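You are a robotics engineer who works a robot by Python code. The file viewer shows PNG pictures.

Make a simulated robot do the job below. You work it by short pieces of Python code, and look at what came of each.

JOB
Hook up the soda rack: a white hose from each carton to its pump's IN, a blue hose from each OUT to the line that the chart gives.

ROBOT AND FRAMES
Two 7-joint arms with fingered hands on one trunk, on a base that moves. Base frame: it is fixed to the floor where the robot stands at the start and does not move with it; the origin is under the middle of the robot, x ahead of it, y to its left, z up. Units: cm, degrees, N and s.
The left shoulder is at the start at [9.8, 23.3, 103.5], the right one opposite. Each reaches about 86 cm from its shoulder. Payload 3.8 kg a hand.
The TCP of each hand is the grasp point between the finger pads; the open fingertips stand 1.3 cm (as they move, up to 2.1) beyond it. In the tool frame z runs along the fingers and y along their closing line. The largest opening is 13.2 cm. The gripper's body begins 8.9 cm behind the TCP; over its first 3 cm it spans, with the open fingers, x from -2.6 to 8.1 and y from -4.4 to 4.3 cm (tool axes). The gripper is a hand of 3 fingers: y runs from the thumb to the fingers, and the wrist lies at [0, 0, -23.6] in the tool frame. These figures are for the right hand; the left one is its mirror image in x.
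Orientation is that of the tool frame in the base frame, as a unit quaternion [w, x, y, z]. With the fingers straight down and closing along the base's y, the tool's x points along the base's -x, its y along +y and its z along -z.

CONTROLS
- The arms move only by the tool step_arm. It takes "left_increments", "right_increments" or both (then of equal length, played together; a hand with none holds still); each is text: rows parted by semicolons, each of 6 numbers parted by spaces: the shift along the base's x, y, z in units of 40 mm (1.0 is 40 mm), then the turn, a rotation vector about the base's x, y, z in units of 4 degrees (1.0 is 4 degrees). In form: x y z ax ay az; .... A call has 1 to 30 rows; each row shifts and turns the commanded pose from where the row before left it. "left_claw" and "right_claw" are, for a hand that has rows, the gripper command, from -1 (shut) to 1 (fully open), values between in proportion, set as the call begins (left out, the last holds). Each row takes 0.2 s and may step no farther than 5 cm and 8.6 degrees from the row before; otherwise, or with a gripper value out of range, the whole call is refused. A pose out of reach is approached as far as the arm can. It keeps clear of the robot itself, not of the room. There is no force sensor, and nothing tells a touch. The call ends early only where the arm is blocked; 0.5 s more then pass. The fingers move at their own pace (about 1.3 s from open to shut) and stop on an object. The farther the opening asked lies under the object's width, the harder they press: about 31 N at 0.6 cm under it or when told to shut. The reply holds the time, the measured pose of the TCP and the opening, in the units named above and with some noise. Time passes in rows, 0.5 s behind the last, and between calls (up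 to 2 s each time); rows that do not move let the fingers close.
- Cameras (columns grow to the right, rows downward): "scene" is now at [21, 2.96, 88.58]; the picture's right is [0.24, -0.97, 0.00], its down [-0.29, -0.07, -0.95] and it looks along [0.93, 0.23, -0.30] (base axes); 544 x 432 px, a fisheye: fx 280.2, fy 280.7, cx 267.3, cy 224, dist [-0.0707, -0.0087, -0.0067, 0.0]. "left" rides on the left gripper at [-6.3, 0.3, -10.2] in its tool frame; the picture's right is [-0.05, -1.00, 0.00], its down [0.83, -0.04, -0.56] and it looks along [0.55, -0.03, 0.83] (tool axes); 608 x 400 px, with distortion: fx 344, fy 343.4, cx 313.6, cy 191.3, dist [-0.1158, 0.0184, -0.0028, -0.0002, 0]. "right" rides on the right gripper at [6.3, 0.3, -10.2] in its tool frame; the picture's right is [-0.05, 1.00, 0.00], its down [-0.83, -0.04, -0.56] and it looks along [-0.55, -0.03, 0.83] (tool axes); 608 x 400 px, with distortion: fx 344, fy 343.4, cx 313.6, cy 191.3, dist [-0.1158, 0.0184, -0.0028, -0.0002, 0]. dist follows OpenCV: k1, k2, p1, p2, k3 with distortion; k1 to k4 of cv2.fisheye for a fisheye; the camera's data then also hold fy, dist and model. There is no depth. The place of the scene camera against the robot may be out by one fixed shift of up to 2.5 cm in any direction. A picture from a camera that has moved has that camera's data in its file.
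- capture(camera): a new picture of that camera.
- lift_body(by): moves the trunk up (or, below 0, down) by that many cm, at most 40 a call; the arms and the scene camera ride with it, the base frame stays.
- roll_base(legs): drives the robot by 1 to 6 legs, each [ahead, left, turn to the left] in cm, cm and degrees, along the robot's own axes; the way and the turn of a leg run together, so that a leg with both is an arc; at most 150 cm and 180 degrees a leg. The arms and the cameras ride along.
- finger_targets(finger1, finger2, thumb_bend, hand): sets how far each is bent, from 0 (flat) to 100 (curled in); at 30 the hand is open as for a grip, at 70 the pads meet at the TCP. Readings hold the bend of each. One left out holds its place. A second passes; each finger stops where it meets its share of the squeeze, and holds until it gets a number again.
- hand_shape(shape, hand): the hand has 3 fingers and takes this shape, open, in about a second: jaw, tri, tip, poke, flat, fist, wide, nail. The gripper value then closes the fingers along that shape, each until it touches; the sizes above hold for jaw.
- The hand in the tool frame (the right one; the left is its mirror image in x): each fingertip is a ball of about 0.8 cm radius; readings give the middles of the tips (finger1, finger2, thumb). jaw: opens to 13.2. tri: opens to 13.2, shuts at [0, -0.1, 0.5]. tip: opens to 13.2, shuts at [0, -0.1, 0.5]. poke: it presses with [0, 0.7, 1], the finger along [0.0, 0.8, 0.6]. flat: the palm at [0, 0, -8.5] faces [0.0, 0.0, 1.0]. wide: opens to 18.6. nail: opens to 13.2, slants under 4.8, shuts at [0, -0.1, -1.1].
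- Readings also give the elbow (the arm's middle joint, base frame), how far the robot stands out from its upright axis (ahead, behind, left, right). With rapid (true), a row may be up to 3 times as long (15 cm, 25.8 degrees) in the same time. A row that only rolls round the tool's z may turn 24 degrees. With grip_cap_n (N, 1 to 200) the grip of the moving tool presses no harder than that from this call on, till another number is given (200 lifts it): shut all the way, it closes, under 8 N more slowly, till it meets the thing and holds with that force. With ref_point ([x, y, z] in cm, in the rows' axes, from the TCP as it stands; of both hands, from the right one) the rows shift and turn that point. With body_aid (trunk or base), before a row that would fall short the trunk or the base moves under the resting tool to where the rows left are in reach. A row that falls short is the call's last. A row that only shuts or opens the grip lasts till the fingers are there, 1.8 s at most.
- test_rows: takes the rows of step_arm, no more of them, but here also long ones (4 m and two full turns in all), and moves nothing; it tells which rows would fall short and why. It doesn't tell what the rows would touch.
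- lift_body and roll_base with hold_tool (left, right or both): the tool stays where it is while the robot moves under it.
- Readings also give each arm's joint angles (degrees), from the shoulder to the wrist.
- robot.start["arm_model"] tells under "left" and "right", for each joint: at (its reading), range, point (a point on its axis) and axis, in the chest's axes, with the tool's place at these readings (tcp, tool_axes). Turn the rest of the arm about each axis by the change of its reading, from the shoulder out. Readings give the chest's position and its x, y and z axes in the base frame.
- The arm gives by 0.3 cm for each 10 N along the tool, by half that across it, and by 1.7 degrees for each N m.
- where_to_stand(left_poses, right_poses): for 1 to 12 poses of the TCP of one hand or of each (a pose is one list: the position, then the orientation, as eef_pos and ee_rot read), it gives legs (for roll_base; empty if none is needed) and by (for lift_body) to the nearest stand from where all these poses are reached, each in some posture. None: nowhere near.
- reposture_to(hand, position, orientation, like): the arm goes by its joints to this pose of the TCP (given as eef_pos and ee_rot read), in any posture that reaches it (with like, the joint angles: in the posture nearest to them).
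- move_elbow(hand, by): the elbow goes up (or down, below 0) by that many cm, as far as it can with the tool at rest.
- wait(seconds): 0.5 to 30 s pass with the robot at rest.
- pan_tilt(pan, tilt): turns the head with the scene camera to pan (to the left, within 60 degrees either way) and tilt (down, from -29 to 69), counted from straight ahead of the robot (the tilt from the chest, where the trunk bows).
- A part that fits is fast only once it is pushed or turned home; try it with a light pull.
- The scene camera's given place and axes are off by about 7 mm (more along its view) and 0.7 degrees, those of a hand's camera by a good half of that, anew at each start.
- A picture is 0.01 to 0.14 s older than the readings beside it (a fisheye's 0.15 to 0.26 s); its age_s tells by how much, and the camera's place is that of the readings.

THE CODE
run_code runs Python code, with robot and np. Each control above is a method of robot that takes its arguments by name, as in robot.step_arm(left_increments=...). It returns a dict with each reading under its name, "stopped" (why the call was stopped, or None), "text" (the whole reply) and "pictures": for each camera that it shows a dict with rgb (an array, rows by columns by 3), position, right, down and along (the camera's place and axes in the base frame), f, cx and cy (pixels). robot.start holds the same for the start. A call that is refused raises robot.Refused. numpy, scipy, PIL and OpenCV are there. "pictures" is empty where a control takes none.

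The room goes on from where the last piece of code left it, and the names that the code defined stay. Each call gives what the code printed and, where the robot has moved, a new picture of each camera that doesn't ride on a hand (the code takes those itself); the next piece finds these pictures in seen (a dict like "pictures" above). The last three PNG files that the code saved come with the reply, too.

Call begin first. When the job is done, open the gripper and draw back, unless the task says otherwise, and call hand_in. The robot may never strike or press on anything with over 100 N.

Request:
begin()

```text
The code runs in /workdir/runs/start0.
t: 0.0
left_eef_pos: [46.52, 13.69, 104.45]
left_ee_rot: [0.0, 0.0, 1.0, 0.0]
left_gripper_width: 13.2
left_shape: jaw
left_bend: [30.0, 30.0, 30.0]
left_fingertips: [[-1.23, 7.4, 0.48], [1.21, 7.41, 0.54], [0.05, -7.46, 0.41]]
left_joint angles: [131.8, 62.4, -56.8, 97.9, -66.8, 115.2, -16.7]
left_elbow: [36.05, 38.27, 114.22]
right_eef_pos: [38.86, -20.41, 101.55]
right_ee_rot: [0.0, 0.0, 1.0, 0.0]
right_gripper_width: 13.19
right_shape: jaw
right_bend: [30.0, 30.0, 30.0]
right_fingertips: [[1.2, 7.42, 0.51], [-1.17, 7.32, 0.42], [-0.02, -7.54, 0.38]]
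right_joint angles: [119.6, 77.0, -43.0, 119.0, 120.6, -115.2, -10.3]
right_elbow: [31.53, -46.07, 111.12]
trunk travel left (down, up): [-32.5, 15.7]
robot x, y, heading: [-0.04, 0.1, 0.2]
stands out: [55.3, 28.3, 45.6, 53.1]
chest position: [5.05, 0.03, 102.58]
chest axes: [[0.8578, 0.0, -0.514], [0.0, 1.0, 0.0], [0.514, 0.0, 0.8578]]
head pan, tilt: [13.7, 17.3]
at 0 s; pictures: scene
```

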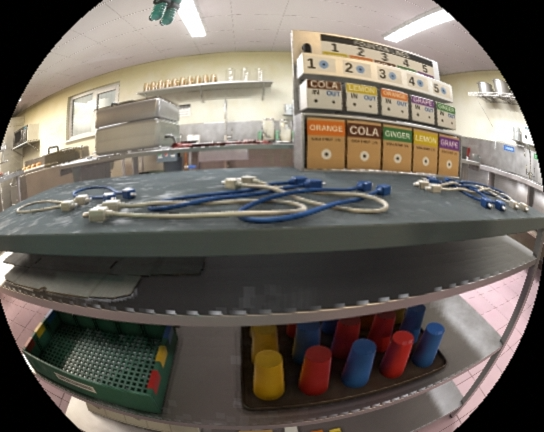

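```python
from PIL import Image
import cv2, json
for k,v in robot.start.items():
    if k not in('pictures','text'): print(k, v)
p=robot.start['pictures']['scene']
print({k:v for k,v in p.items() if k!='rgb'})
for c in ['left','right']:
    r=robot.capture(camera=c)
    p=r['pictures'][c]
    print({k:v for k,v in p.items() if k!='rgb'})
    Image.fromarray(p['rgb']).resize((1216,800),Image.LANCZOS).save(c+'.png')
Image.fromarray(robot.start['pictures']['scene']['rgb']).resize((1632,1296),Image.LANCZOS).save('scene.png')
```

```text
stopped None
t 0.0
left_eef_pos [46.52, 13.69, 104.45]
left_ee_rot [0.0, 0.0, 1.0, 0.0]
left_gripper_width 13.2
left_shape jaw
left_bend [30.0, 30.0, 30.0]
left_fingertips [[-1.23, 7.4, 0.48], [1.21, 7.41, 0.54], [0.05, -7.46, 0.41]]
left_joint angles [131.8, 62.4, -56.8, 97.9, -66.8, 115.2, -16.7]
left_elbow [36.05, 38.27, 114.22]
right_eef_pos [38.86, -20.41, 101.55]
right_ee_rot [0.0, 0.0, 1.0, 0.0]
right_gripper_width 13.19
right_shape jaw
right_bend [30.0, 30.0, 30.0]
right_fingertips [[1.2, 7.42, 0.51], [-1.17, 7.32, 0.42], [-0.02, -7.54, 0.38]]
right_joint angles [119.6, 77.0, -43.0, 119.0, 120.6, -115.2, -10.3]
right_elbow [31.53, -46.07, 111.12]
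trunk travel left (down, up) [-32.5, 15.7]
robot x, y, heading [-0.04, 0.1, 0.2]
stands out [55.3, 28.3, 45.6, 53.1]
chest position [5.05, 0.03, 102.58]
chest axes [[0.8578, 0.0, -0.514], [0.0, 1.0, 0.0], [0.514, 0.0, 0.8578]]
head pan, tilt [13.7, 17.3]
arm_model {'left': {'at': [131.85, 62.43, -56.8, 97.85, -66.78, 115.16, -16.71], 'range': [[-66.0, 170.0], [-23.0, 147.0], [-147.0, 147.0], [2.0, 144.0], [-164.0, 164.0], [-115.0, 115.0], [-172.0, 172.0]], 'point': [[2.0, 17.39, 0.0], [3.52, 23.29, 3.25], [8.59, 28.5, 9.62], [20.66, 38.31, 26.24], [22.27, 31.32, 33.16], [22.37, 13.77, 43.25], [25.2, 13.77, 38.53]], 'axis': [[0.0, -0.9553, -0.2955], [-0.6671, -0.2201, 0.7117], [-0.5245, -0.5395, -0.6586], [0.8479, -0.2609, -0.4616], [-0.0048, 0.8668, -0.4987], [0.8215, 0.2878, 0.4923], [-0.5141, 0.0001, 0.8578]], 'slides': [False, False, False, False, False, False, False], 'tcp': [34.52, 13.77, 22.98], 'tool_axes': [[-0.8578, -0.0003, -0.5141], [-0.0002, 1.0, -0.0002], [0.5141, -0.0001, -0.8578]]}, 'right': {'at': [119.6, 76.99, -42.96, 118.96, 120.61, -115.16, -10.3], 'range': [[-66.0, 170.0], [-23.0, 147.0], [-147.0, 147.0], [2.0, 144.0], [-164.0, 164.0], [-115.0, 115.0], [-172.0, 172.0]], 'point': [[2.0, -17.39, 0.0], [3.77, -23.39, 2.91], [8.0, -30.67, 7.68], [18.32, -45.87, 21.12], [18.91, -38.47, 27.78], [17.29, -20.45, 36.84], [20.12, -20.45, 32.13]], 'axis': [[0.0, -0.9553, 0.2955], [0.4939, -0.257, -0.8307], [0.4373, -0.7523, 0.4927], [-0.8866, -0.2688, 0.3765], [-0.0798, 0.8905, 0.4478], [0.8436, -0.179, 0.5063], [0.5145, -0.0001, -0.8575]], 'slides': [False, False, False, False, False, False, False], 'tcp': [29.45, -20.45, 16.58], 'tool_axes': [[-0.8575, 0.0002, -0.5145], [0.0002, 1.0, 0.0], [0.5145, -0.0001, -0.8575]]}}
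{'position': array([21.  ,  2.96, 88.58]), 'right': array([ 0.2371, -0.9715,  0.    ]), 'down': array([-0.2891, -0.0706, -0.9547]), 'along': array([ 0.9275,  0.2263, -0.2976]), 'f': 280.2, 'cx': 267.3, 'cy': 224.0, 'fy': 280.7, 'dist': array([-0.0707, -0.0087, -0.0067,  0.    ]), 'model': 'fisheye', 'age_s': 0.238}
{'position': array([ 52.78,  14.06, 114.82]), 'right': array([ 0.0507, -0.9987,  0.0015]), 'down': array([-0.8309, -0.0413,  0.5549]), 'along': array([-0.5541, -0.0294, -0.8319]), 'f': 344.0, 'cx': 313.6, 'cy': 191.3, 'fy': 343.4, 'dist': array([-0.1158,  0.0184, -0.0028, -0.0002,  0.    ]), 'model': 'radial', 'age_s': 0.047}
{'position': array([ 32.65, -20.07, 111.85]), 'right': array([ 5.220e-02,  9.986e-01, -8.000e-04]), 'down': array([ 0.8304, -0.043 ,  0.5555]), 'along': array([ 0.5547, -0.0298, -0.8315]), 'f': 344.0, 'cx': 313.6, 'cy': 191.3, 'fy': 343.4, 'dist': array([-0.1158,  0.0184, -0.0028, -0.0002,  0.    ]), 'model': 'radial', 'age_s': 0.045}
at 0 s; pictures: left.png, right.png, scene.png
```

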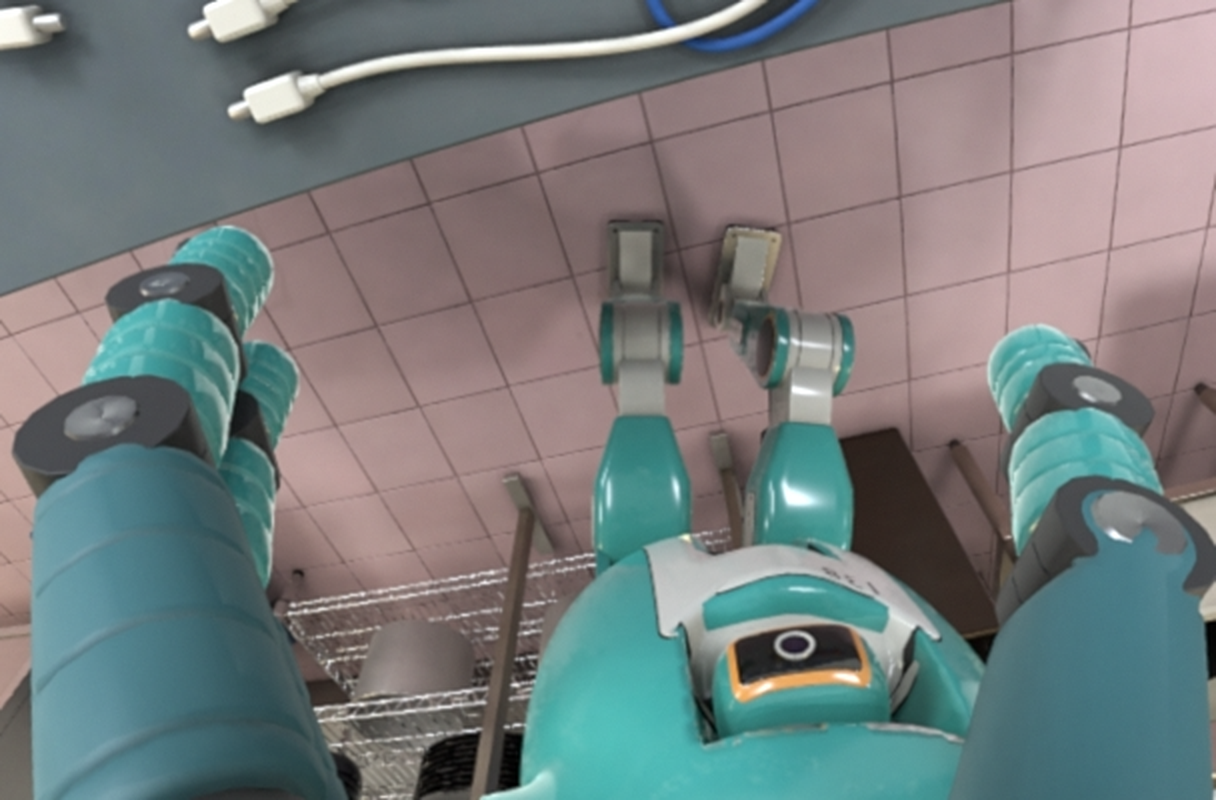

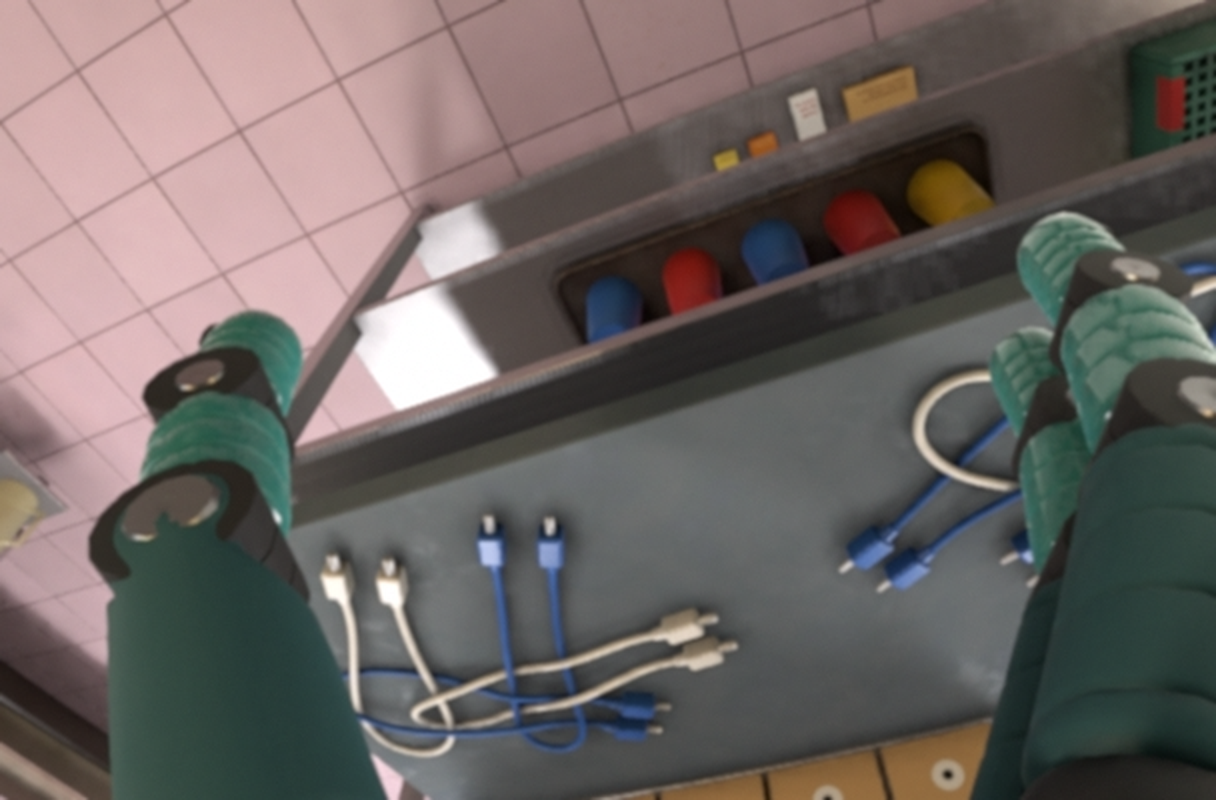

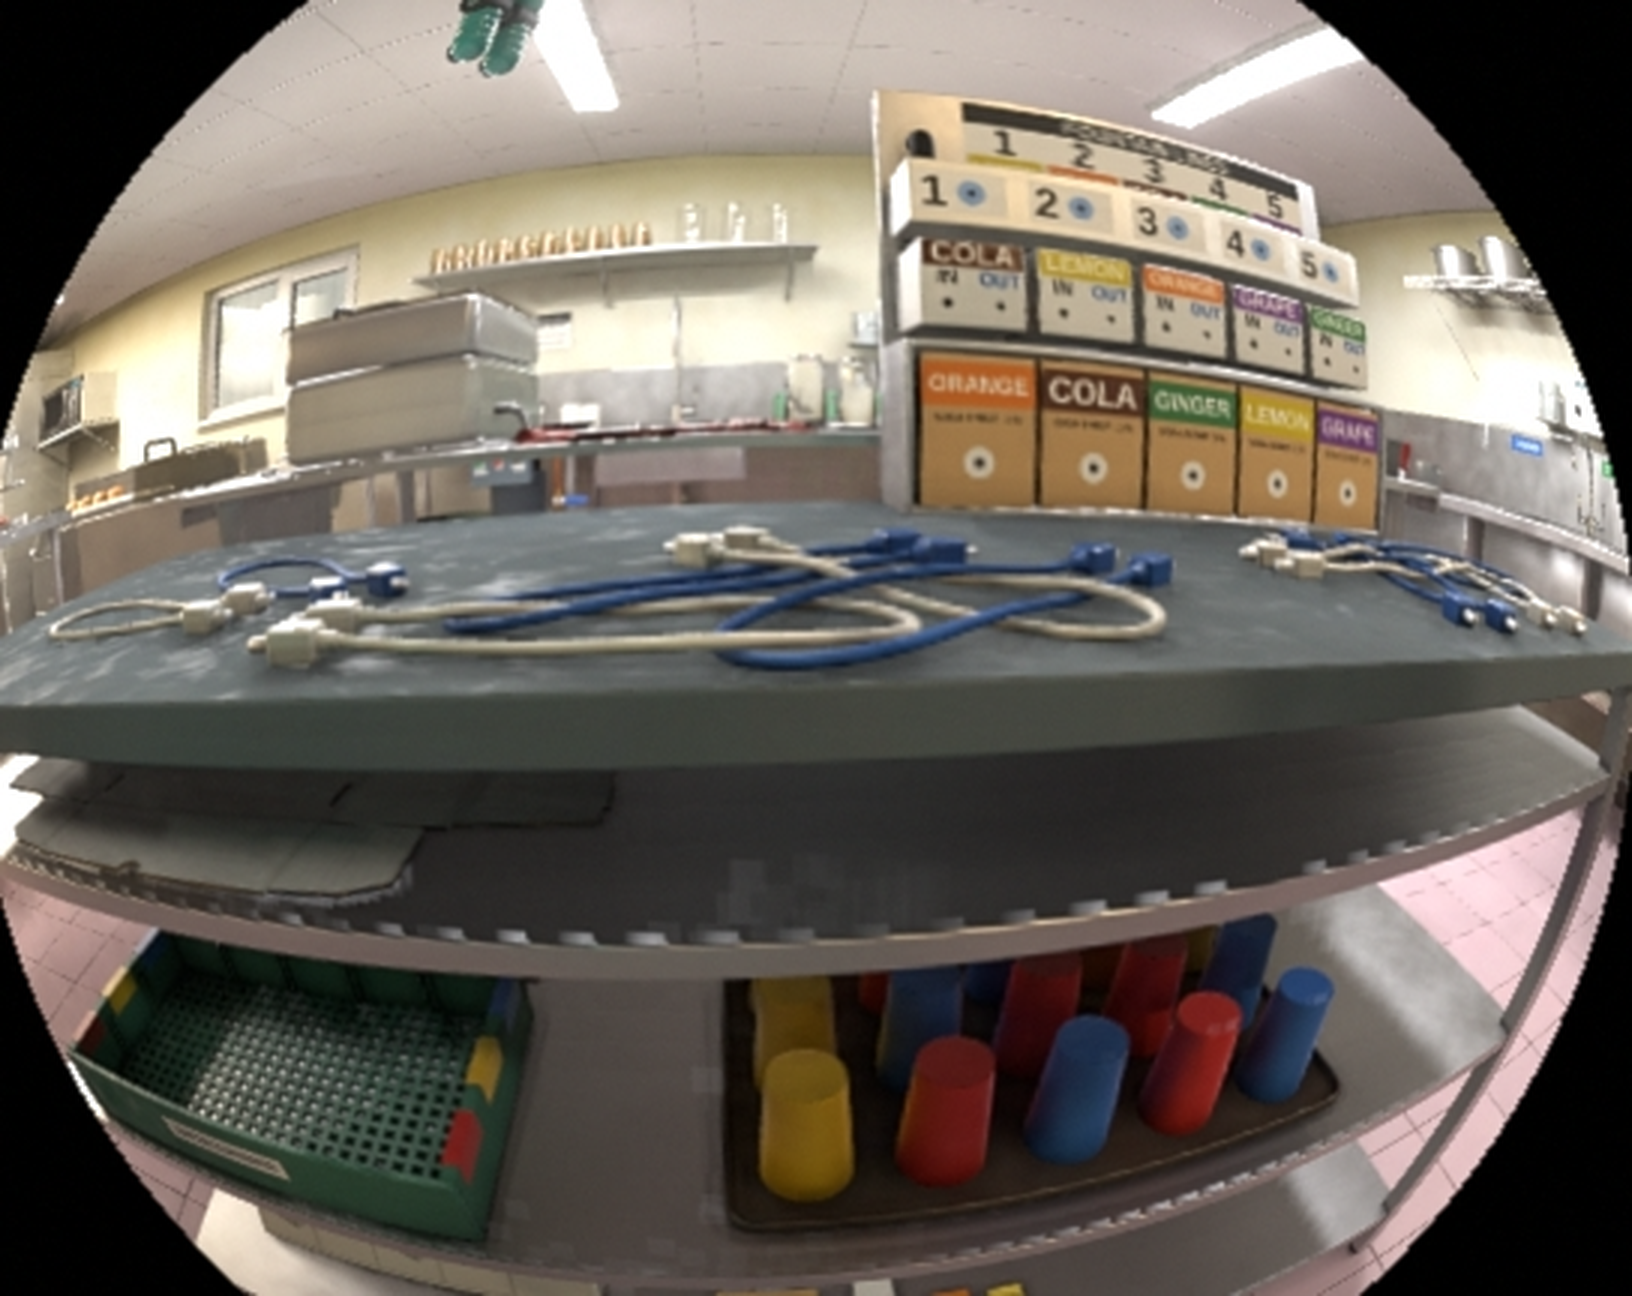

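```python
import time
from scipy.spatial.transform import Rotation as Rot
np.set_printoptions(precision=2,suppress=True,linewidth=150)
S=dict(robot.start)
def upd(r):
    for k,v in r.items():
        if k not in('pictures','text'): S[k]=v
    return r
def brief():
    for k in ['t','stopped','left_eef_pos','left_ee_rot','left_gripper_width','left_joint angles','right_eef_pos','right_ee_rot','right_gripper_width','right_joint angles','robot x, y, heading','trunk travel left (down, up)','chest position','chest axes','stands out']:
        print(k,S.get(k))
def save(p,name,scale=2,crop=None):
    im=Image.fromarray(p['rgb'])
    if crop: im=im.crop(crop)
    im.resize((int(im.width*scale),int(im.height*scale)),Image.LANCZOS).save(name+'.png')
def cap(c):
    r=robot.capture(camera=c); upd(r)
    return r['pictures'][c]
r=upd(robot.lift_body(by=15))
print(r['text'])
p=cap('scene'); sc1=p
print({k:v for k,v in p.items() if k!='rgb'})
save(p,'scene',3)
```

```text
t: 2.5
left_eef_pos: [46.79, 13.86, 119.28]
left_ee_rot: [-0.002, 0.001, 1.0, -0.001]
left_gripper_width: 13.2
left_shape: jaw
left_bend: [30.0, 30.0, 30.0]
left_fingertips: [[-1.23, 7.4, 0.48], [1.21, 7.41, 0.54], [0.05, -7.46, 0.41]]
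left_joint angles: [108.1, 51.6, -56.8, 83.6, -74.7, 114.4, -28.6]
left_elbow: [31.24, 35.84, 129.97]
right_eef_pos: [39.1, -20.54, 116.43]
right_ee_rot: [-0.001, 0.001, 1.0, -0.001]
right_gripper_width: 13.19
right_shape: jaw
right_bend: [30.0, 30.0, 30.0]
right_fingertips: [[1.2, 7.42, 0.51], [-1.17, 7.32, 0.42], [-0.02, -7.54, 0.38]]
right_joint angles: [95.8, 66.2, -45.3, 107.5, 110.8, -115.3, -20.5]
right_elbow: [26.9, -44.03, 126.61]
trunk travel left (down, up): [-47.5, 0.7]
robot x, y, heading: [-0.02, 0.1, 0.2]
stands out: [55.5, 28.0, 43.4, 51.6]
chest position: [-0.96, 0.03, 117.76]
chest axes: [[0.9872, 0.0, -0.1595], [0.0, 1.0, -0.0002], [0.1595, 0.0002, 0.9872]]
head pan, tilt: [13.7, 17.3]
{'position': array([ 23.09,   2.98, 106.84]), 'right': array([ 0.24, -0.97, -0.  ]), 'down': array([-0.29, -0.07, -0.95]), 'along': array([ 0.93,  0.23, -0.3 ]), 'f': 280.2, 'cx': 267.3, 'cy': 224.0, 'fy': 280.7, 'dist': array([-0.07, -0.01, -0.01,  0.  ]), 'model': 'fisheye', 'age_s': 0.238}
at 2 s; pictures: scene, scene.png
```

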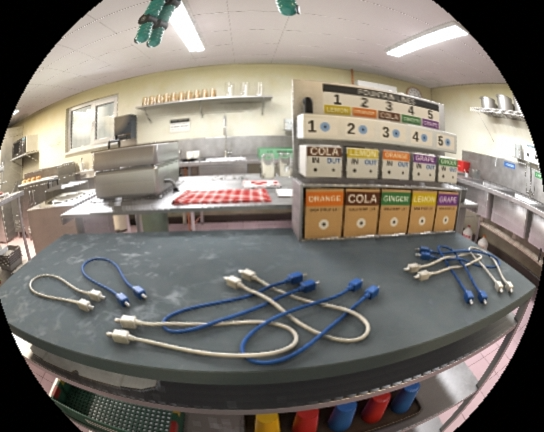

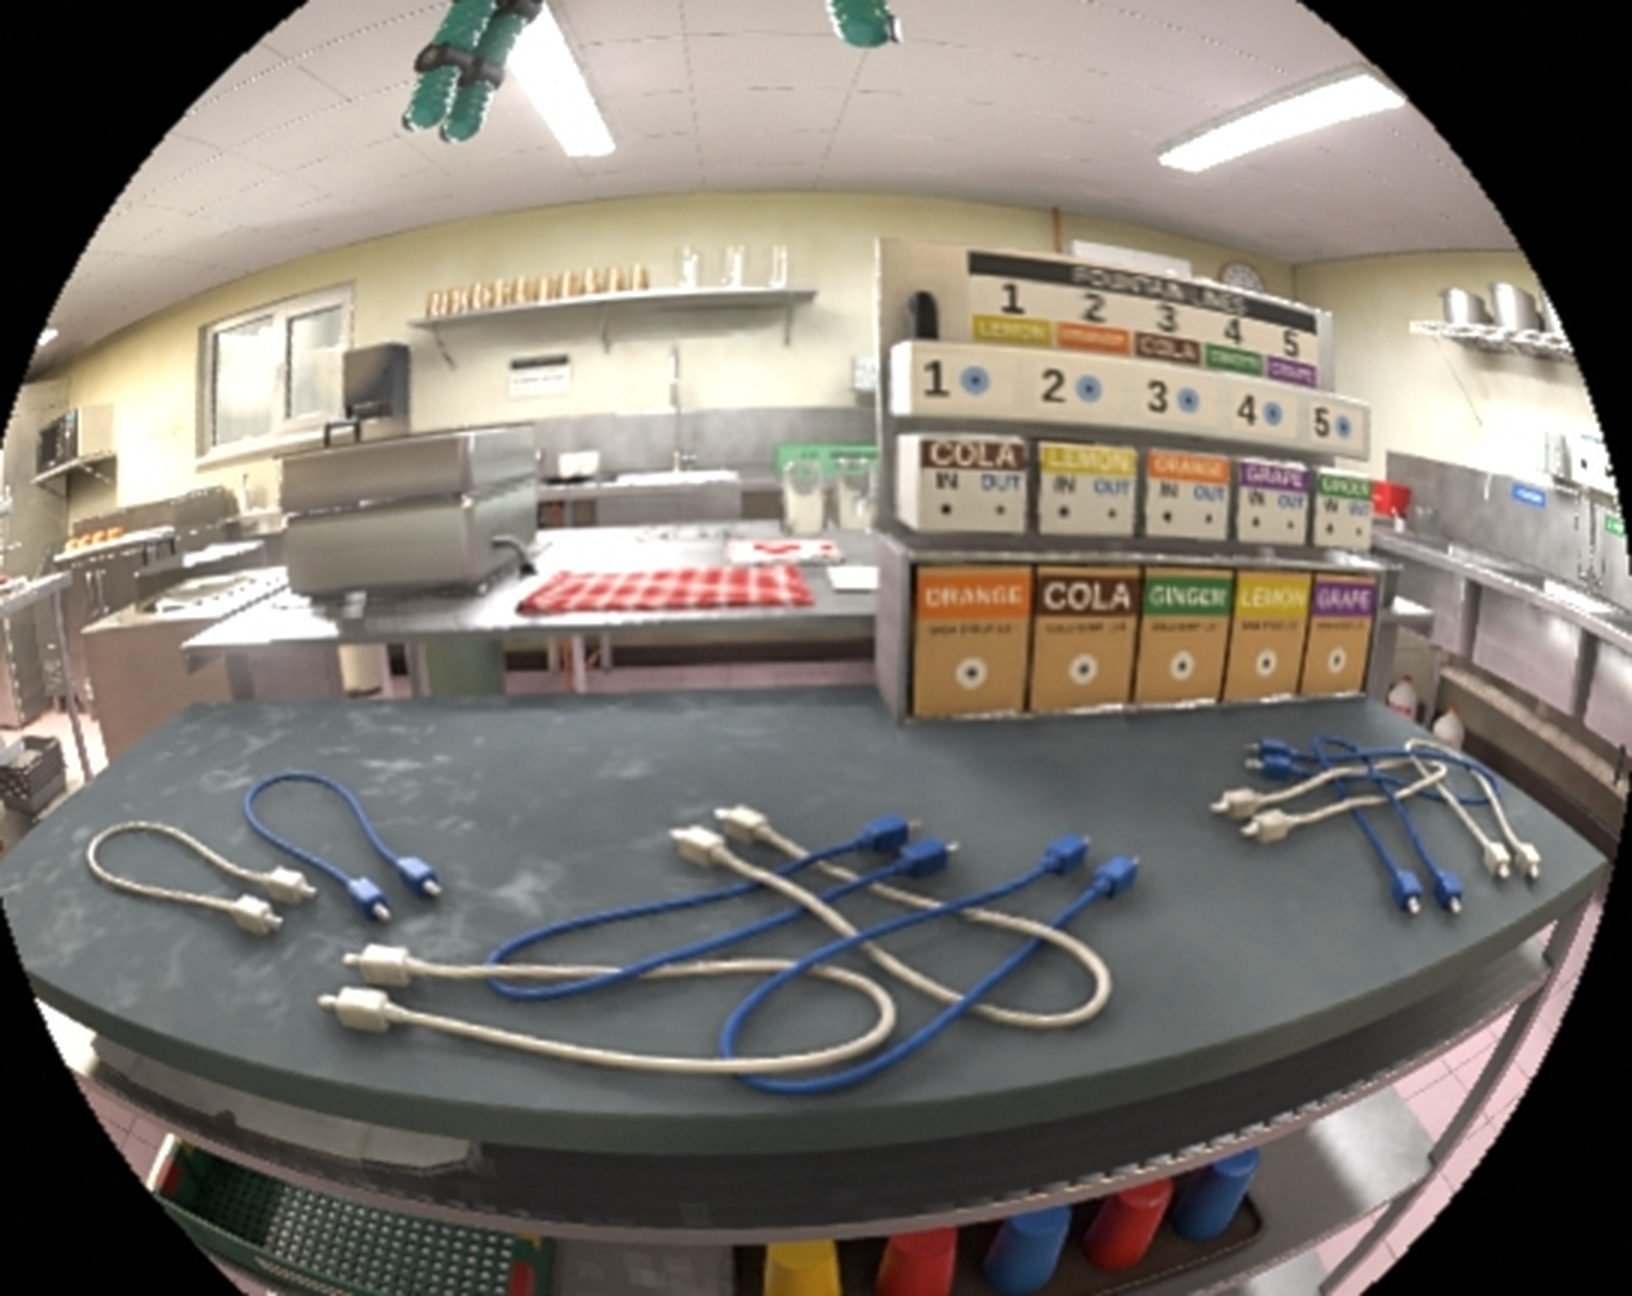

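```python
def Rc(p): return np.stack([p['right'],p['down'],p['along']],1).astype(float)
def Kc(p): return np.array([[p['f'],0,p['cx']],[0,p.get('fy',p['f']),p['cy']],[0,0,1.]])
def rays(p,uv):
    uv=np.array(uv,float).reshape(-1,1,2)
    if p['model']=='fisheye':
        x=(uv[:,0,0]-p['cx'])/p['f']; y=(uv[:,0,1]-p['cy'])/p['fy']
        td=np.hypot(x,y); th=td.copy(); k=p['dist']
        for _ in range(30):
            g=th*(1+k[0]*th**2+k[1]*th**4+k[2]*th**6+k[3]*th**8)-td
            dg=1+3*k[0]*th**2+5*k[1]*th**4+7*k[2]*th**6+9*k[3]*th**8
            th=th-g/dg
        s=np.sin(th)/np.maximum(td,1e-9)
        d=np.stack([x*s,y*s,np.cos(th)],1)
    else:
        n=cv2.undistortPointsIter(uv,Kc(p),np.array(p['dist'],float),None,None,(3,50,1e-9))[:,0]
        d=np.c_[n,np.ones(len(n))]; d/=np.linalg.norm(d,axis=1)[:,None]
    return d@Rc(p).T
def proj(p,X):
    X=np.array(X,float).reshape(-1,3)
    c=(X-p['position'])@Rc(p)
    k=p['dist']
    if p['model']=='fisheye':
        r=np.hypot(c[:,0],c[:,1]); th=np.arctan2(r,c[:,2])
        td=th*(1+k[0]*th**2+k[1]*th**4+k[2]*th**6+k[3]*th**8)
        s=td/np.maximum(r,1e-9)
        return np.stack([p['cx']+p['f']*c[:,0]*s,p['cy']+p['fy']*c[:,1]*s],1)
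    z=np.maximum(c[:,2],1e-3)
    x=c[:,0]/z;y=c[:,1]/z;r2=x*x+y*y
    rad=1+k[0]*r2+k[1]*r2**2+k[4]*r2**3
    xd=x*rad+2*k[2]*x*y+k[3]*(r2+2*x*x); yd=y*rad+k[2]*(r2+2*y*y)+2*k[3]*x*y
    return np.stack([p['cx']+p['f']*xd,p['cy']+p['fy']*yd],1)
def tri(obs):
    A=np.zeros((3,3));b=np.zeros(3)
    for p,uv in obs:
        d=rays(p,uv)[0];M=np.eye(3)-np.outer(d,d);A+=M;b+=M@p['position']
    X=np.linalg.solve(A,b)
    return X,[float(np.round(np.linalg.norm(proj(p,X)[0]-uv),1)) for p,uv in obs]
def onz(p,uv,z):
    d=rays(p,uv); t=(z-p['position'][2])/d[:,2]
    return p['position']+d*t[:,None]
def px(u,v,s=3,off=(0,0)): return np.array([(u+.5)/s-.5+off[0],(v+.5)/s-.5+off[1]])
sc0=robot.start['pictures']['scene']
pairs={'C1':((979,463),(971,672)),'C2':((1093,468),(1083,669)),'C3':((1192,475),(1182,665)),'C4':((1277,483),(1266,662)),'C5':((1347,492),(1337,660)),
'I1':((947,302),(945,510)),'O1':((1000,307),(1000,511)),'I3':((1166,327),(1167,518)),'I5':((1327,362),(1329,529)),'O5':((1356,370),(1358,531)),
'L1':((971,193),(975,380)),'L2':((1081,208),(1089,389)),'L3':((1178,228),(1188,400)),'L4':((1261,250),(1272,413)),'L5':((1330,272),(1343,427)),
'rackfoot':((912,510),(903,720)),'wtip':((252,645),(322,1001)),'btip':((1473,617),(1413,907))}
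for k,(a,b) in pairs.items():
    print(k,*tri([(sc0,px(*a)),(sc1,px(*b))]))
```

```text
C1 [94.21  5.13 85.17] [0.2, 0.2]
C2 [97.32 -5.26 85.29] [0.2, 0.2]
C3 [100.91 -15.69  85.41] [0.2, 0.2]
C4 [104.07 -26.05  85.58] [0.2, 0.2]
C5 [107.25 -36.35  85.69] [0.2, 0.2]
I1 [93.43  7.92 99.39] [0.2, 0.2]
O1 [95.25  3.32 99.39] [0.3, 0.3]
I3 [ 99.86 -12.62  99.53] [0.1, 0.2]
I5 [107.56 -33.5   99.75] [0.2, 0.3]
O5 [109.68 -38.45  99.86] [0.3, 0.3]
L1 [ 96.01   5.67 110.71] [0.2, 0.2]
L2 [ 99.17  -4.67 110.75] [0.2, 0.2]
L3 [103.02 -15.06 110.92] [0.2, 0.2]
L4 [106.55 -25.44 111.03] [0.3, 0.3]
L5 [109.48 -35.58 111.06] [0.2, 0.2]
rackfoot [92.18 10.76 80.94] [0.1, 0.1]
wtip [43.66 33.43 80.77] [1.0, 0.9]
btip [ 63.3  -26.83  81.4 ] [0.7, 0.7]
at 2 s; pictures: none, as the robot has not moved
```

```python
from PIL import ImageDraw
TH=np.radians(17.4)
def RT(): return np.array([[np.cos(TH),-np.sin(TH),0],[np.sin(TH),np.cos(TH),0],[0,0,1]])
def t2b(X): return np.array(X,float)@RT().T
def b2t(X): return np.array(X,float)@RT()
def ortho(p,z,ur,vr,s=8,name='ortho',grid=5):
    # picture: up=+u, left=+v
    W=int((vr[1]-vr[0])*s);H=int((ur[1]-ur[0])*s)
    vv,uu=np.meshgrid(vr[1]-np.arange(W)/s,ur[1]-np.arange(H)/s)
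    X=t2b(np.stack([uu.ravel(),vv.ravel(),np.full(uu.size,z)],1))
    uv=proj(p,X).astype(np.float32)
    c=(X-p['position'])@Rc(p)
    bad=c[:,2]<(0.55 if p['model']!='fisheye' else 0.2)*np.linalg.norm(c,axis=1)
    uv[bad]=-100
    im=cv2.remap(p['rgb'],uv[:,0].reshape(H,W),uv[:,1].reshape(H,W),cv2.INTER_CUBIC)
    I=Image.fromarray(im);d=ImageDraw.Draw(I)
    if grid:
        for u in np.arange(np.ceil(ur[0]/grid)*grid,ur[1],grid):
            y=(ur[1]-u)*s; d.text((2,y-5),'%g'%u,fill=(255,255,0))
            for v in np.arange(np.ceil(vr[0]/grid)*grid,vr[1],grid):
                x=(vr[1]-v)*s; d.line([x-2,y,x+2,y],fill=(255,0,0)); d.line([x,y-2,x,y+2],fill=(255,0,0))
        for v in np.arange(np.ceil(vr[0]/grid)*grid,vr[1],grid):
            d.text(((vr[1]-v)*s-8,2),'%g'%v,fill=(255,255,0))
    if name: I.save(name+'.png')
    return im
ortho(sc1,80.5,(30,115),(-90,90),9);
```

```text
at 2 s; pictures: ortho.png
```

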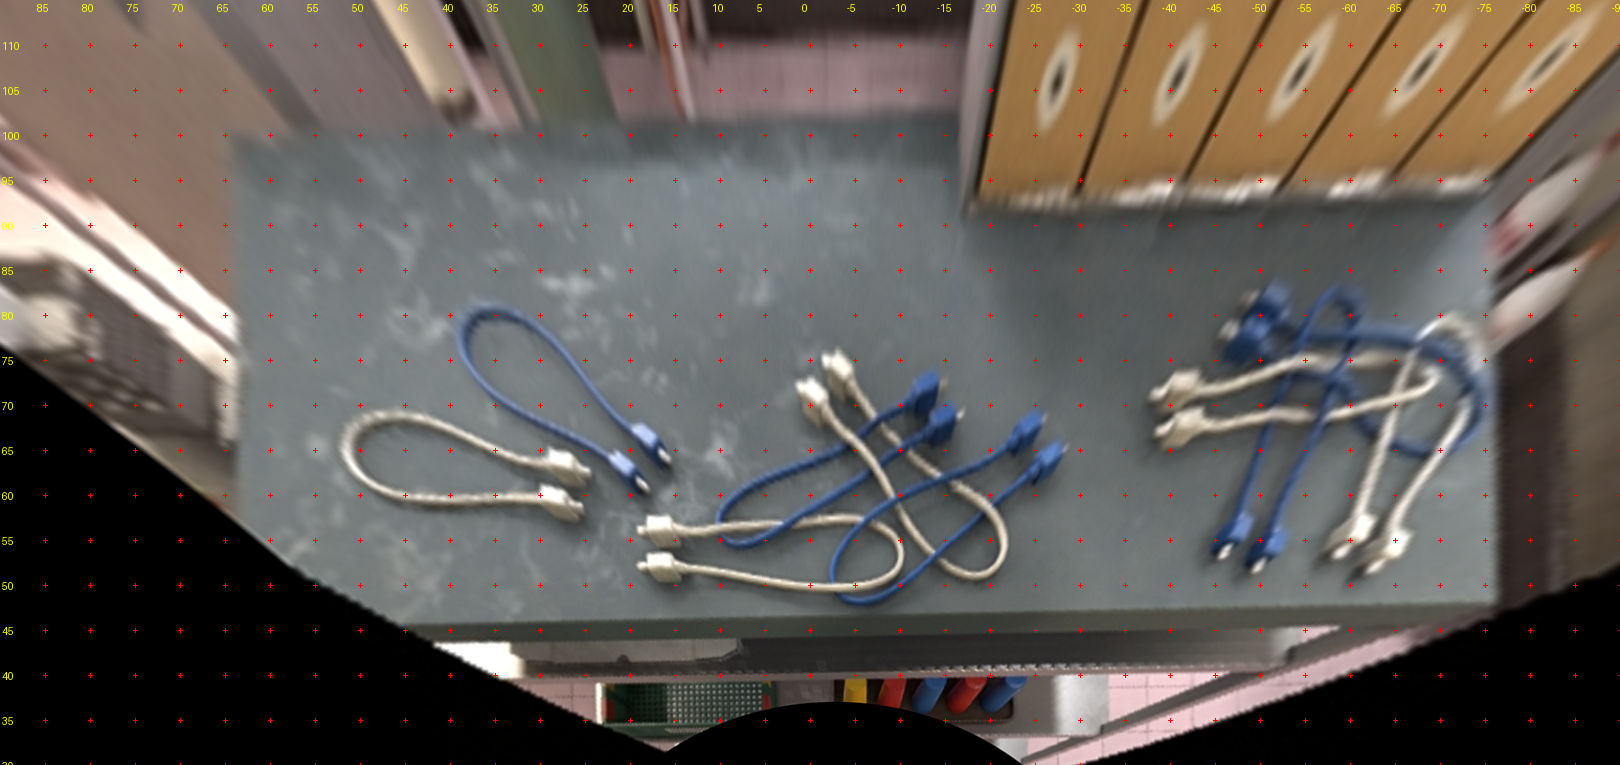

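```python
AM=robot.start['arm_model']
def q2R(q): return Rot.from_quat([q[1],q[2],q[3],q[0]]).as_matrix()
def R2q(R):
    q=Rot.from_matrix(R).as_quat(); return [float(q[3]),float(q[0]),float(q[1]),float(q[2])]
def chest(): return np.array(S['chest position']),np.array(S['chest axes']).T
def fk(h,q,ch=None,full=False):
    m=AM[h];R=np.eye(3);t=np.zeros(3);pts=[];axs=[]
    for i in range(7):
        a=np.array(m['axis'][i]);a=a/np.linalg.norm(a);p=np.array(m['point'][i])
        pts.append(R@p+t);axs.append(R@a)
        Ri=Rot.from_rotvec(a*np.radians(q[i]-m['at'][i])).as_matrix()
        t=R@(p-Ri@p)+t;R=R@Ri
    cp,cR=ch if ch is not None else chest()
    P=cR@(R@np.array(m['tcp'])+t)+cp; Rt=cR@R@np.array(m['tool_axes']).T
    if full: return P,Rt,np.array(pts)@cR.T+cp,np.array(axs)@cR.T
    return P,Rt
for h in['left','right']:
    P,R=fk(h,S[h+'_joint angles']);print(P,S[h+'_eef_pos'],R2q(R))
def pose(h): return np.array(S[h+'_eef_pos']),q2R(S[h+'_ee_rot'])
def ori(h,yaw,pitch,roll=0):
    # yaw in table frame; pitch down from horizontal; camera behind/below
    y=np.radians(yaw)+TH;f=np.radians(pitch)
    z=np.array([np.cos(f)*np.cos(y),np.cos(f)*np.sin(y),-np.sin(f)])
    up=np.array([np.sin(f)*np.cos(y),np.sin(f)*np.sin(y),np.cos(f)])
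    x=-up if h=='right' else up
    R=np.stack([x,np.cross(z,x),z],1)
    if roll: R=Rot.from_rotvec(np.radians(roll)*np.array([np.cos(y),np.sin(y),0])).as_matrix()@R
    return R
def ik(h,P,R,q0,ch=None,it=60,center=0.15):
    rg=np.array(AM[h]['range']);q=np.array(q0,float);mid=rg.mean(1);hw=(rg[:,1]-rg[:,0])/2
    for k in range(it):
        p,r,pts,axs=fk(h,q,ch,True)
        e=np.r_[(P-p)/30,Rot.from_matrix(R@r.T).as_rotvec()]
        J=np.r_[np.cross(axs,p-pts).T/30,axs.T]
        Ji=J.T@np.linalg.inv(J@J.T+1e-3*np.eye(6))
        n=(q-mid)/hw
        g=-center*n**5*(k<it-8)
        dq=Ji@e+(np.eye(7)-np.linalg.pinv(J)@J)@g
        m=np.abs(dq).max()
        if m>0.3: dq*=0.3/m
        q=np.clip(q+np.degrees(dq),rg[:,0],rg[:,1])
    p,r=fk(h,q,ch)
    err=np.linalg.norm(P-p)+np.degrees(np.linalg.norm(Rot.from_matrix(R@r.T).as_rotvec()))*0.3
    return q,err,np.minimum(q-rg[:,0],rg[:,1]-q).min()
r=upd(robot.roll_base(legs=[[0,0,18]]))
brief()
```

```text
[ 46.69  13.78 119.2 ] [46.79, 13.86, 119.28] [-0.0016852980757924025, 0.0006213320677311986, 0.9999982105303117, -0.0005938459663807044]
[ 39.05 -20.45 116.43] [39.1, -20.54, 116.43] [-0.0008801261994665761, -0.0002491783780358996, 0.999998312481121, -0.0015932115110459993]
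t 3.8
stopped None
left_eef_pos [39.88, 27.84, 119.3]
left_ee_rot [-0.001, -0.157, 0.988, -0.001]
left_gripper_width 13.2
left_joint angles [108.2, 51.7, -56.8, 83.6, -74.7, 114.5, -28.6]
right_eef_pos [43.43, -7.04, 116.46]
right_ee_rot [0.0, -0.158, 0.987, -0.003]
right_gripper_width 13.19
right_joint angles [95.9, 66.2, -45.3, 107.5, 110.8, -115.3, -20.4]
robot x, y, heading [-0.06, 0.22, 18.1]
trunk travel left (down, up) [-47.4, 0.7]
chest position [-1.12, -0.22, 117.74]
chest axes [[0.938, 0.3085, -0.1578], [-0.3125, 0.9499, -0.0006], [0.1497, 0.0499, 0.9875]]
stands out [55.3, 28.0, 43.5, 51.5]
at 4 s; pictures: scene
```

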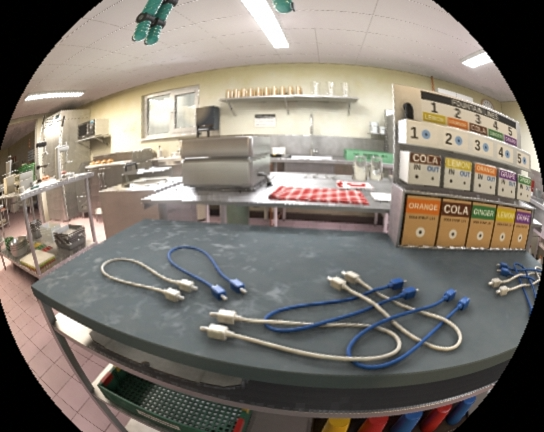

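```python
def rows_to(P0,R0,P1,R1,step=3.0,rstep=6.0,nmin=1):
    d=np.array(P1,float)-P0; rv=np.degrees(Rot.from_matrix(R1@R0.T).as_rotvec())
    n=int(max(nmin,np.ceil(np.linalg.norm(d)/step),np.ceil(np.linalg.norm(rv)/rstep)))
    return [np.r_[d/4/n,rv/4/n]]*n
def txt(rows): return '; '.join(' '.join('%.5f'%x for x in r) for r in rows)
def run_rows(h,rows,claw=None,**kw):
    r=None
    for i in range(0,len(rows),30):
        a={h+'_increments':txt(rows[i:i+30])}
        if claw is not None: a[h+'_claw']=float(claw)
        r=upd(robot.step_arm(**a,**kw))
        if r['stopped']:
            print('STOPPED',r['stopped']);break
    return r
def perr(h,P,R):
    p,r=pose(h); return b2t(p-P),np.degrees(Rot.from_matrix(r@R.T).as_rotvec())
def move(h,P=None,R=None,step=3.0,rstep=6.0,claw=None,nmin=1,quiet=False,**kw):
    P0,R0=pose(h)
    if P is None:P=P0
    if R is None:R=R0
    r=run_rows(h,rows_to(P0,R0,P,R,step,rstep,nmin),claw,**kw)
    e,a=perr(h,P,R)
    if not quiet: print(h,'at',b2t(pose(h)[0]),'err',e,a,'q',S[h+'_joint angles'],'w',S[h+'_gripper_width'])
    return r
def grip(h,w,n=1,**kw):
    return run_rows(h,[np.zeros(6)]*n,claw=w,**kw)
h='right'
for sh in ['tip','tri','nail','jaw']:
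    upd(robot.hand_shape(shape=sh,hand=h))
    print(sh,S[h+'_fingertips'],S[h+'_gripper_width'],S[h+'_bend'])
    for c in [-0.4,-0.7]:
        r=grip(h,c)
        print('  ',c,S[h+'_fingertips'],S[h+'_gripper_width'],S[h+'_bend'])
    if sh in('tip','jaw'):
        save(cap('right'),'r_'+sh)
print(r['text'])
```

```text
tip [[1.2, 7.42, 0.51], [-1.17, 7.32, 0.42], [-0.02, -7.54, 0.38]] 13.19 [30.0, 30.0, 30.0]
   -0.4 [[1.22, 2.56, 0.45], [-1.1, 2.54, 0.56], [0.01, -2.69, 0.4]] 3.66 [59.0, 59.0, 59.0]
   -0.7 [[1.19, 1.42, 0.38], [-1.17, 1.43, 0.34], [0.06, -1.33, 0.16]] 1.7 [67.0, 67.0, 66.0]
tri [[1.2, 7.31, 0.66], [-1.25, 7.26, 0.58], [-0.01, -7.32, 0.51]] 13.11 [31.0, 31.0, 32.0]
   -0.4 [[1.15, 2.58, 0.5], [-1.26, 2.65, 0.43], [-0.12, -2.67, 0.39]] 3.59 [59.0, 59.0, 59.0]
   -0.7 [[1.2, 1.34, 0.38], [-1.22, 1.4, 0.43], [0.02, -1.35, 0.21]] 1.74 [67.0, 67.0, 65.0]
nail [[1.25, 7.32, 0.58], [-1.16, 7.35, 0.61], [0.03, -7.37, 0.51]] 13.17 [31.0, 31.0, 31.0]
   -0.4 [[1.12, 2.75, -1.1], [-1.19, 2.74, -1.09], [0.05, -2.85, -1.19]] 3.91 [62.0, 62.0, 46.0]
   -0.7 [[1.18, 1.7, -1.09], [-1.19, 1.72, -1.1], [-0.03, -1.93, -1.27]] 1.89 [70.0, 70.0, 53.0]
jaw [[1.16, 7.27, 0.63], [-1.2, 7.2, 0.61], [0.06, -7.21, 0.54]] 13.09 [31.0, 31.0, 32.0]
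   -0.4 [[1.09, 2.63, 0.48], [-1.25, 2.58, 0.5], [0.05, -2.67, 0.41]] 3.69 [59.0, 59.0, 59.0]
   -0.7 [[1.21, 1.76, 0.52], [-1.22, 1.75, 0.57], [-0.01, -1.91, 0.36]] 1.84 [64.0, 65.0, 64.0]
t: 21.9
left_eef_pos: [39.89, 27.8, 119.31]
left_ee_rot: [-0.002, -0.158, 0.987, 0.0]
left_gripper_width: 13.2
left_shape: jaw
left_bend: [30.0, 30.0, 30.0]
left_fingertips: [[-1.23, 7.4, 0.48], [1.21, 7.41, 0.54], [0.05, -7.46, 0.41]]
left_joint angles: [108.2, 51.6, -56.8, 83.6, -74.7, 114.5, -28.6]
left_elbow: [18.44, 44.0, 129.97]
right_eef_pos: [43.46, -7.09, 116.47]
right_ee_rot: [0.002, -0.159, 0.987, 0.0]
right_gripper_width: 1.84
right_shape: jaw
right_bend: [64.0, 65.0, 64.0]
right_fingertips: [[1.21, 1.76, 0.52], [-1.22, 1.75, 0.57], [-0.01, -1.91, 0.36]]
right_joint angles: [95.8, 66.3, -45.3, 107.6, 110.8, -115.2, -20.4]
right_elbow: [39.61, -33.8, 126.62]
right joints allow a turn about the tool's z of: [200.0, -150.0]
trunk travel left (down, up): [-47.4, 0.7]
robot x, y, heading: [-0.06, 0.22, 18.2]
stands out: [55.3, 28.0, 43.3, 51.6]
chest position: [-0.99, -0.35, 117.84]
chest axes: [[0.9378, 0.3094, -0.1578], [-0.3133, 0.9496, 0.0], [0.1498, 0.0494, 0.9875]]
head pan, tilt: [13.7, 17.3]
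at 22 s; pictures: scene, r_tip.png, r_jaw.png
```

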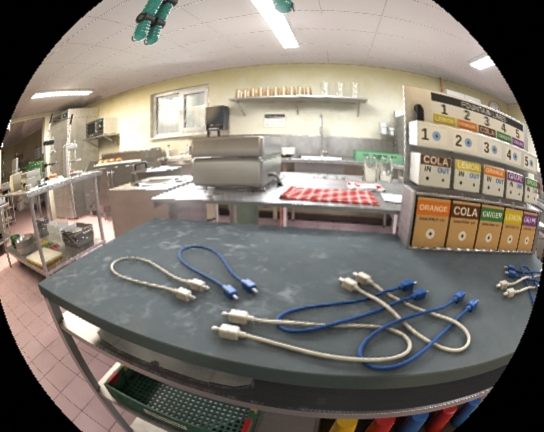

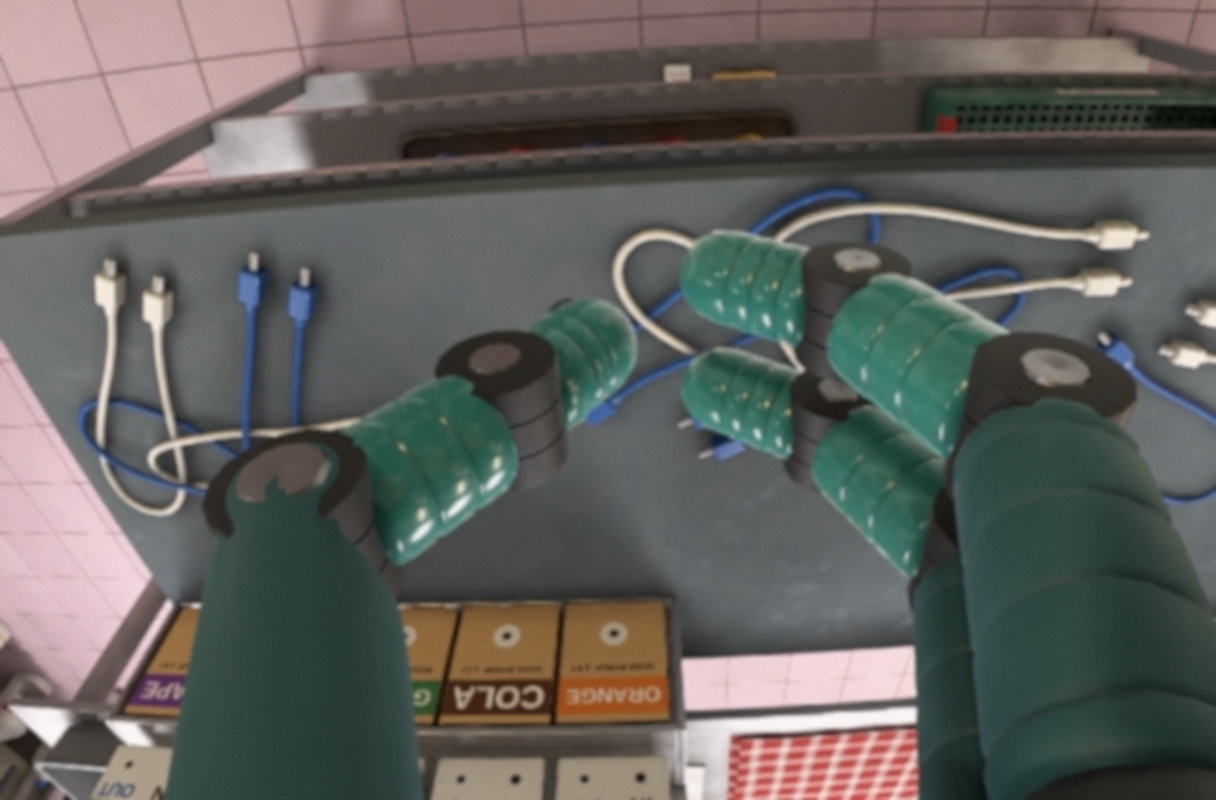

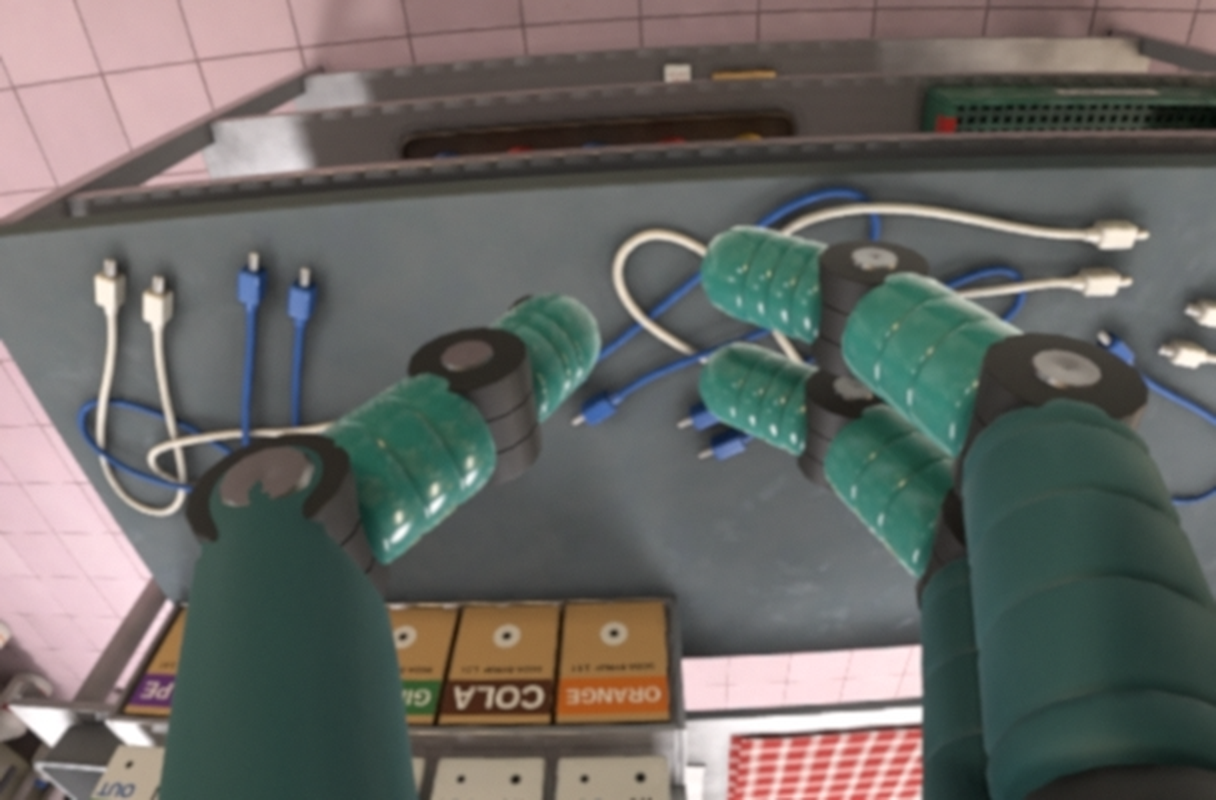

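```python
def show(p,name,scale=2,crop=None,pts=None,lines=None):
    # hand cameras are shown turned by 180 deg; crop in shown (unscaled) pixel coords
    a=p['rgb'];flip=p['model']!='fisheye'
    if flip:a=a[::-1,::-1]
    H,W=a.shape[:2]
    im=Image.fromarray(np.ascontiguousarray(a))
    if crop is None: crop=(0,0,W,H)
    crop=tuple(int(c) for c in crop)
    im=im.crop(crop); im=im.resize((int(im.width*scale),int(im.height*scale)),Image.BICUBIC)
    def to(uv):
        uv=np.array(uv,float).reshape(-1,2)
        if flip: uv=np.array([W-1,H-1])-uv
        return (uv-crop[:2]+.5)*scale-.5
    d=ImageDraw.Draw(im)
    if pts is not None:
        for x,y in to(proj(p,pts)):
            d.line([x-5,y,x+5,y],fill=(255,0,0));d.line([x,y-5,x,y+5],fill=(255,0,0))
    if lines is not None:
        for L in lines:
            q=to(proj(p,L)); d.line([tuple(x) for x in q],fill=(255,0,255))
    if name: im.save(name+'.png')
    p['_view']=(scale,crop,flip,W,H)
    return im
def U(p,x,y):
    scale,crop,flip,W,H=p['_view']
    uv=(np.array([x,y],float)+.5)/scale-.5+crop[:2]
    return np.array([W-1,H-1])-uv if flip else uv
def dsp(p,X):
    uv=proj(p,X)
    if p['model']!='fisheye': uv=np.array([p['rgb'].shape[1]-1,p['rgb'].shape[0]-1])-uv
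    return uv
upd(robot.pan_tilt(pan=0,tilt=25))
h='right'
P=t2b([56,-2,96]);R=ori(h,0,80)
print(ik(h,P,R,S[h+'_joint angles']))
move(h,P,R,claw=0.6)
pa=cap(h);show(pa,'a')
brief()
```

```text
(array([ 99.09,  32.85, -79.59,  74.8 ,  86.59, -80.77, -26.02]), np.float64(2.4775305118513618e-14), np.float64(34.23286762349282))
right at [55.79 -2.15 95.98] err [-0.21 -0.15 -0.02] [-0.41  0.3  -0.11] q [95.3, 32.0, -72.9, 74.7, 81.7, -85.7, -26.5] w 10.39
t 25.7
stopped None
left_eef_pos [39.89, 27.79, 119.33]
left_ee_rot [-0.001, -0.158, 0.987, 0.001]
left_gripper_width 13.2
left_joint angles [108.3, 51.6, -56.8, 83.6, -74.7, 114.6, -28.6]
right_eef_pos [53.88, 14.63, 95.98]
right_ee_rot [0.083, -0.15, 0.985, 0.01]
right_gripper_width 10.39
right_joint angles [95.3, 32.0, -72.9, 74.7, 81.7, -85.7, -26.5]
robot x, y, heading [-0.06, 0.23, 18.2]
trunk travel left (down, up) [-47.4, 0.7]
chest position [-0.97, -0.34, 117.83]
chest axes [[0.9376, 0.3093, -0.1587], [-0.3133, 0.9497, 0.0], [0.1507, 0.0497, 0.9873]]
stands out [58.1, 28.0, 43.3, 34.2]
at 26 s; pictures: scene, a.png
```

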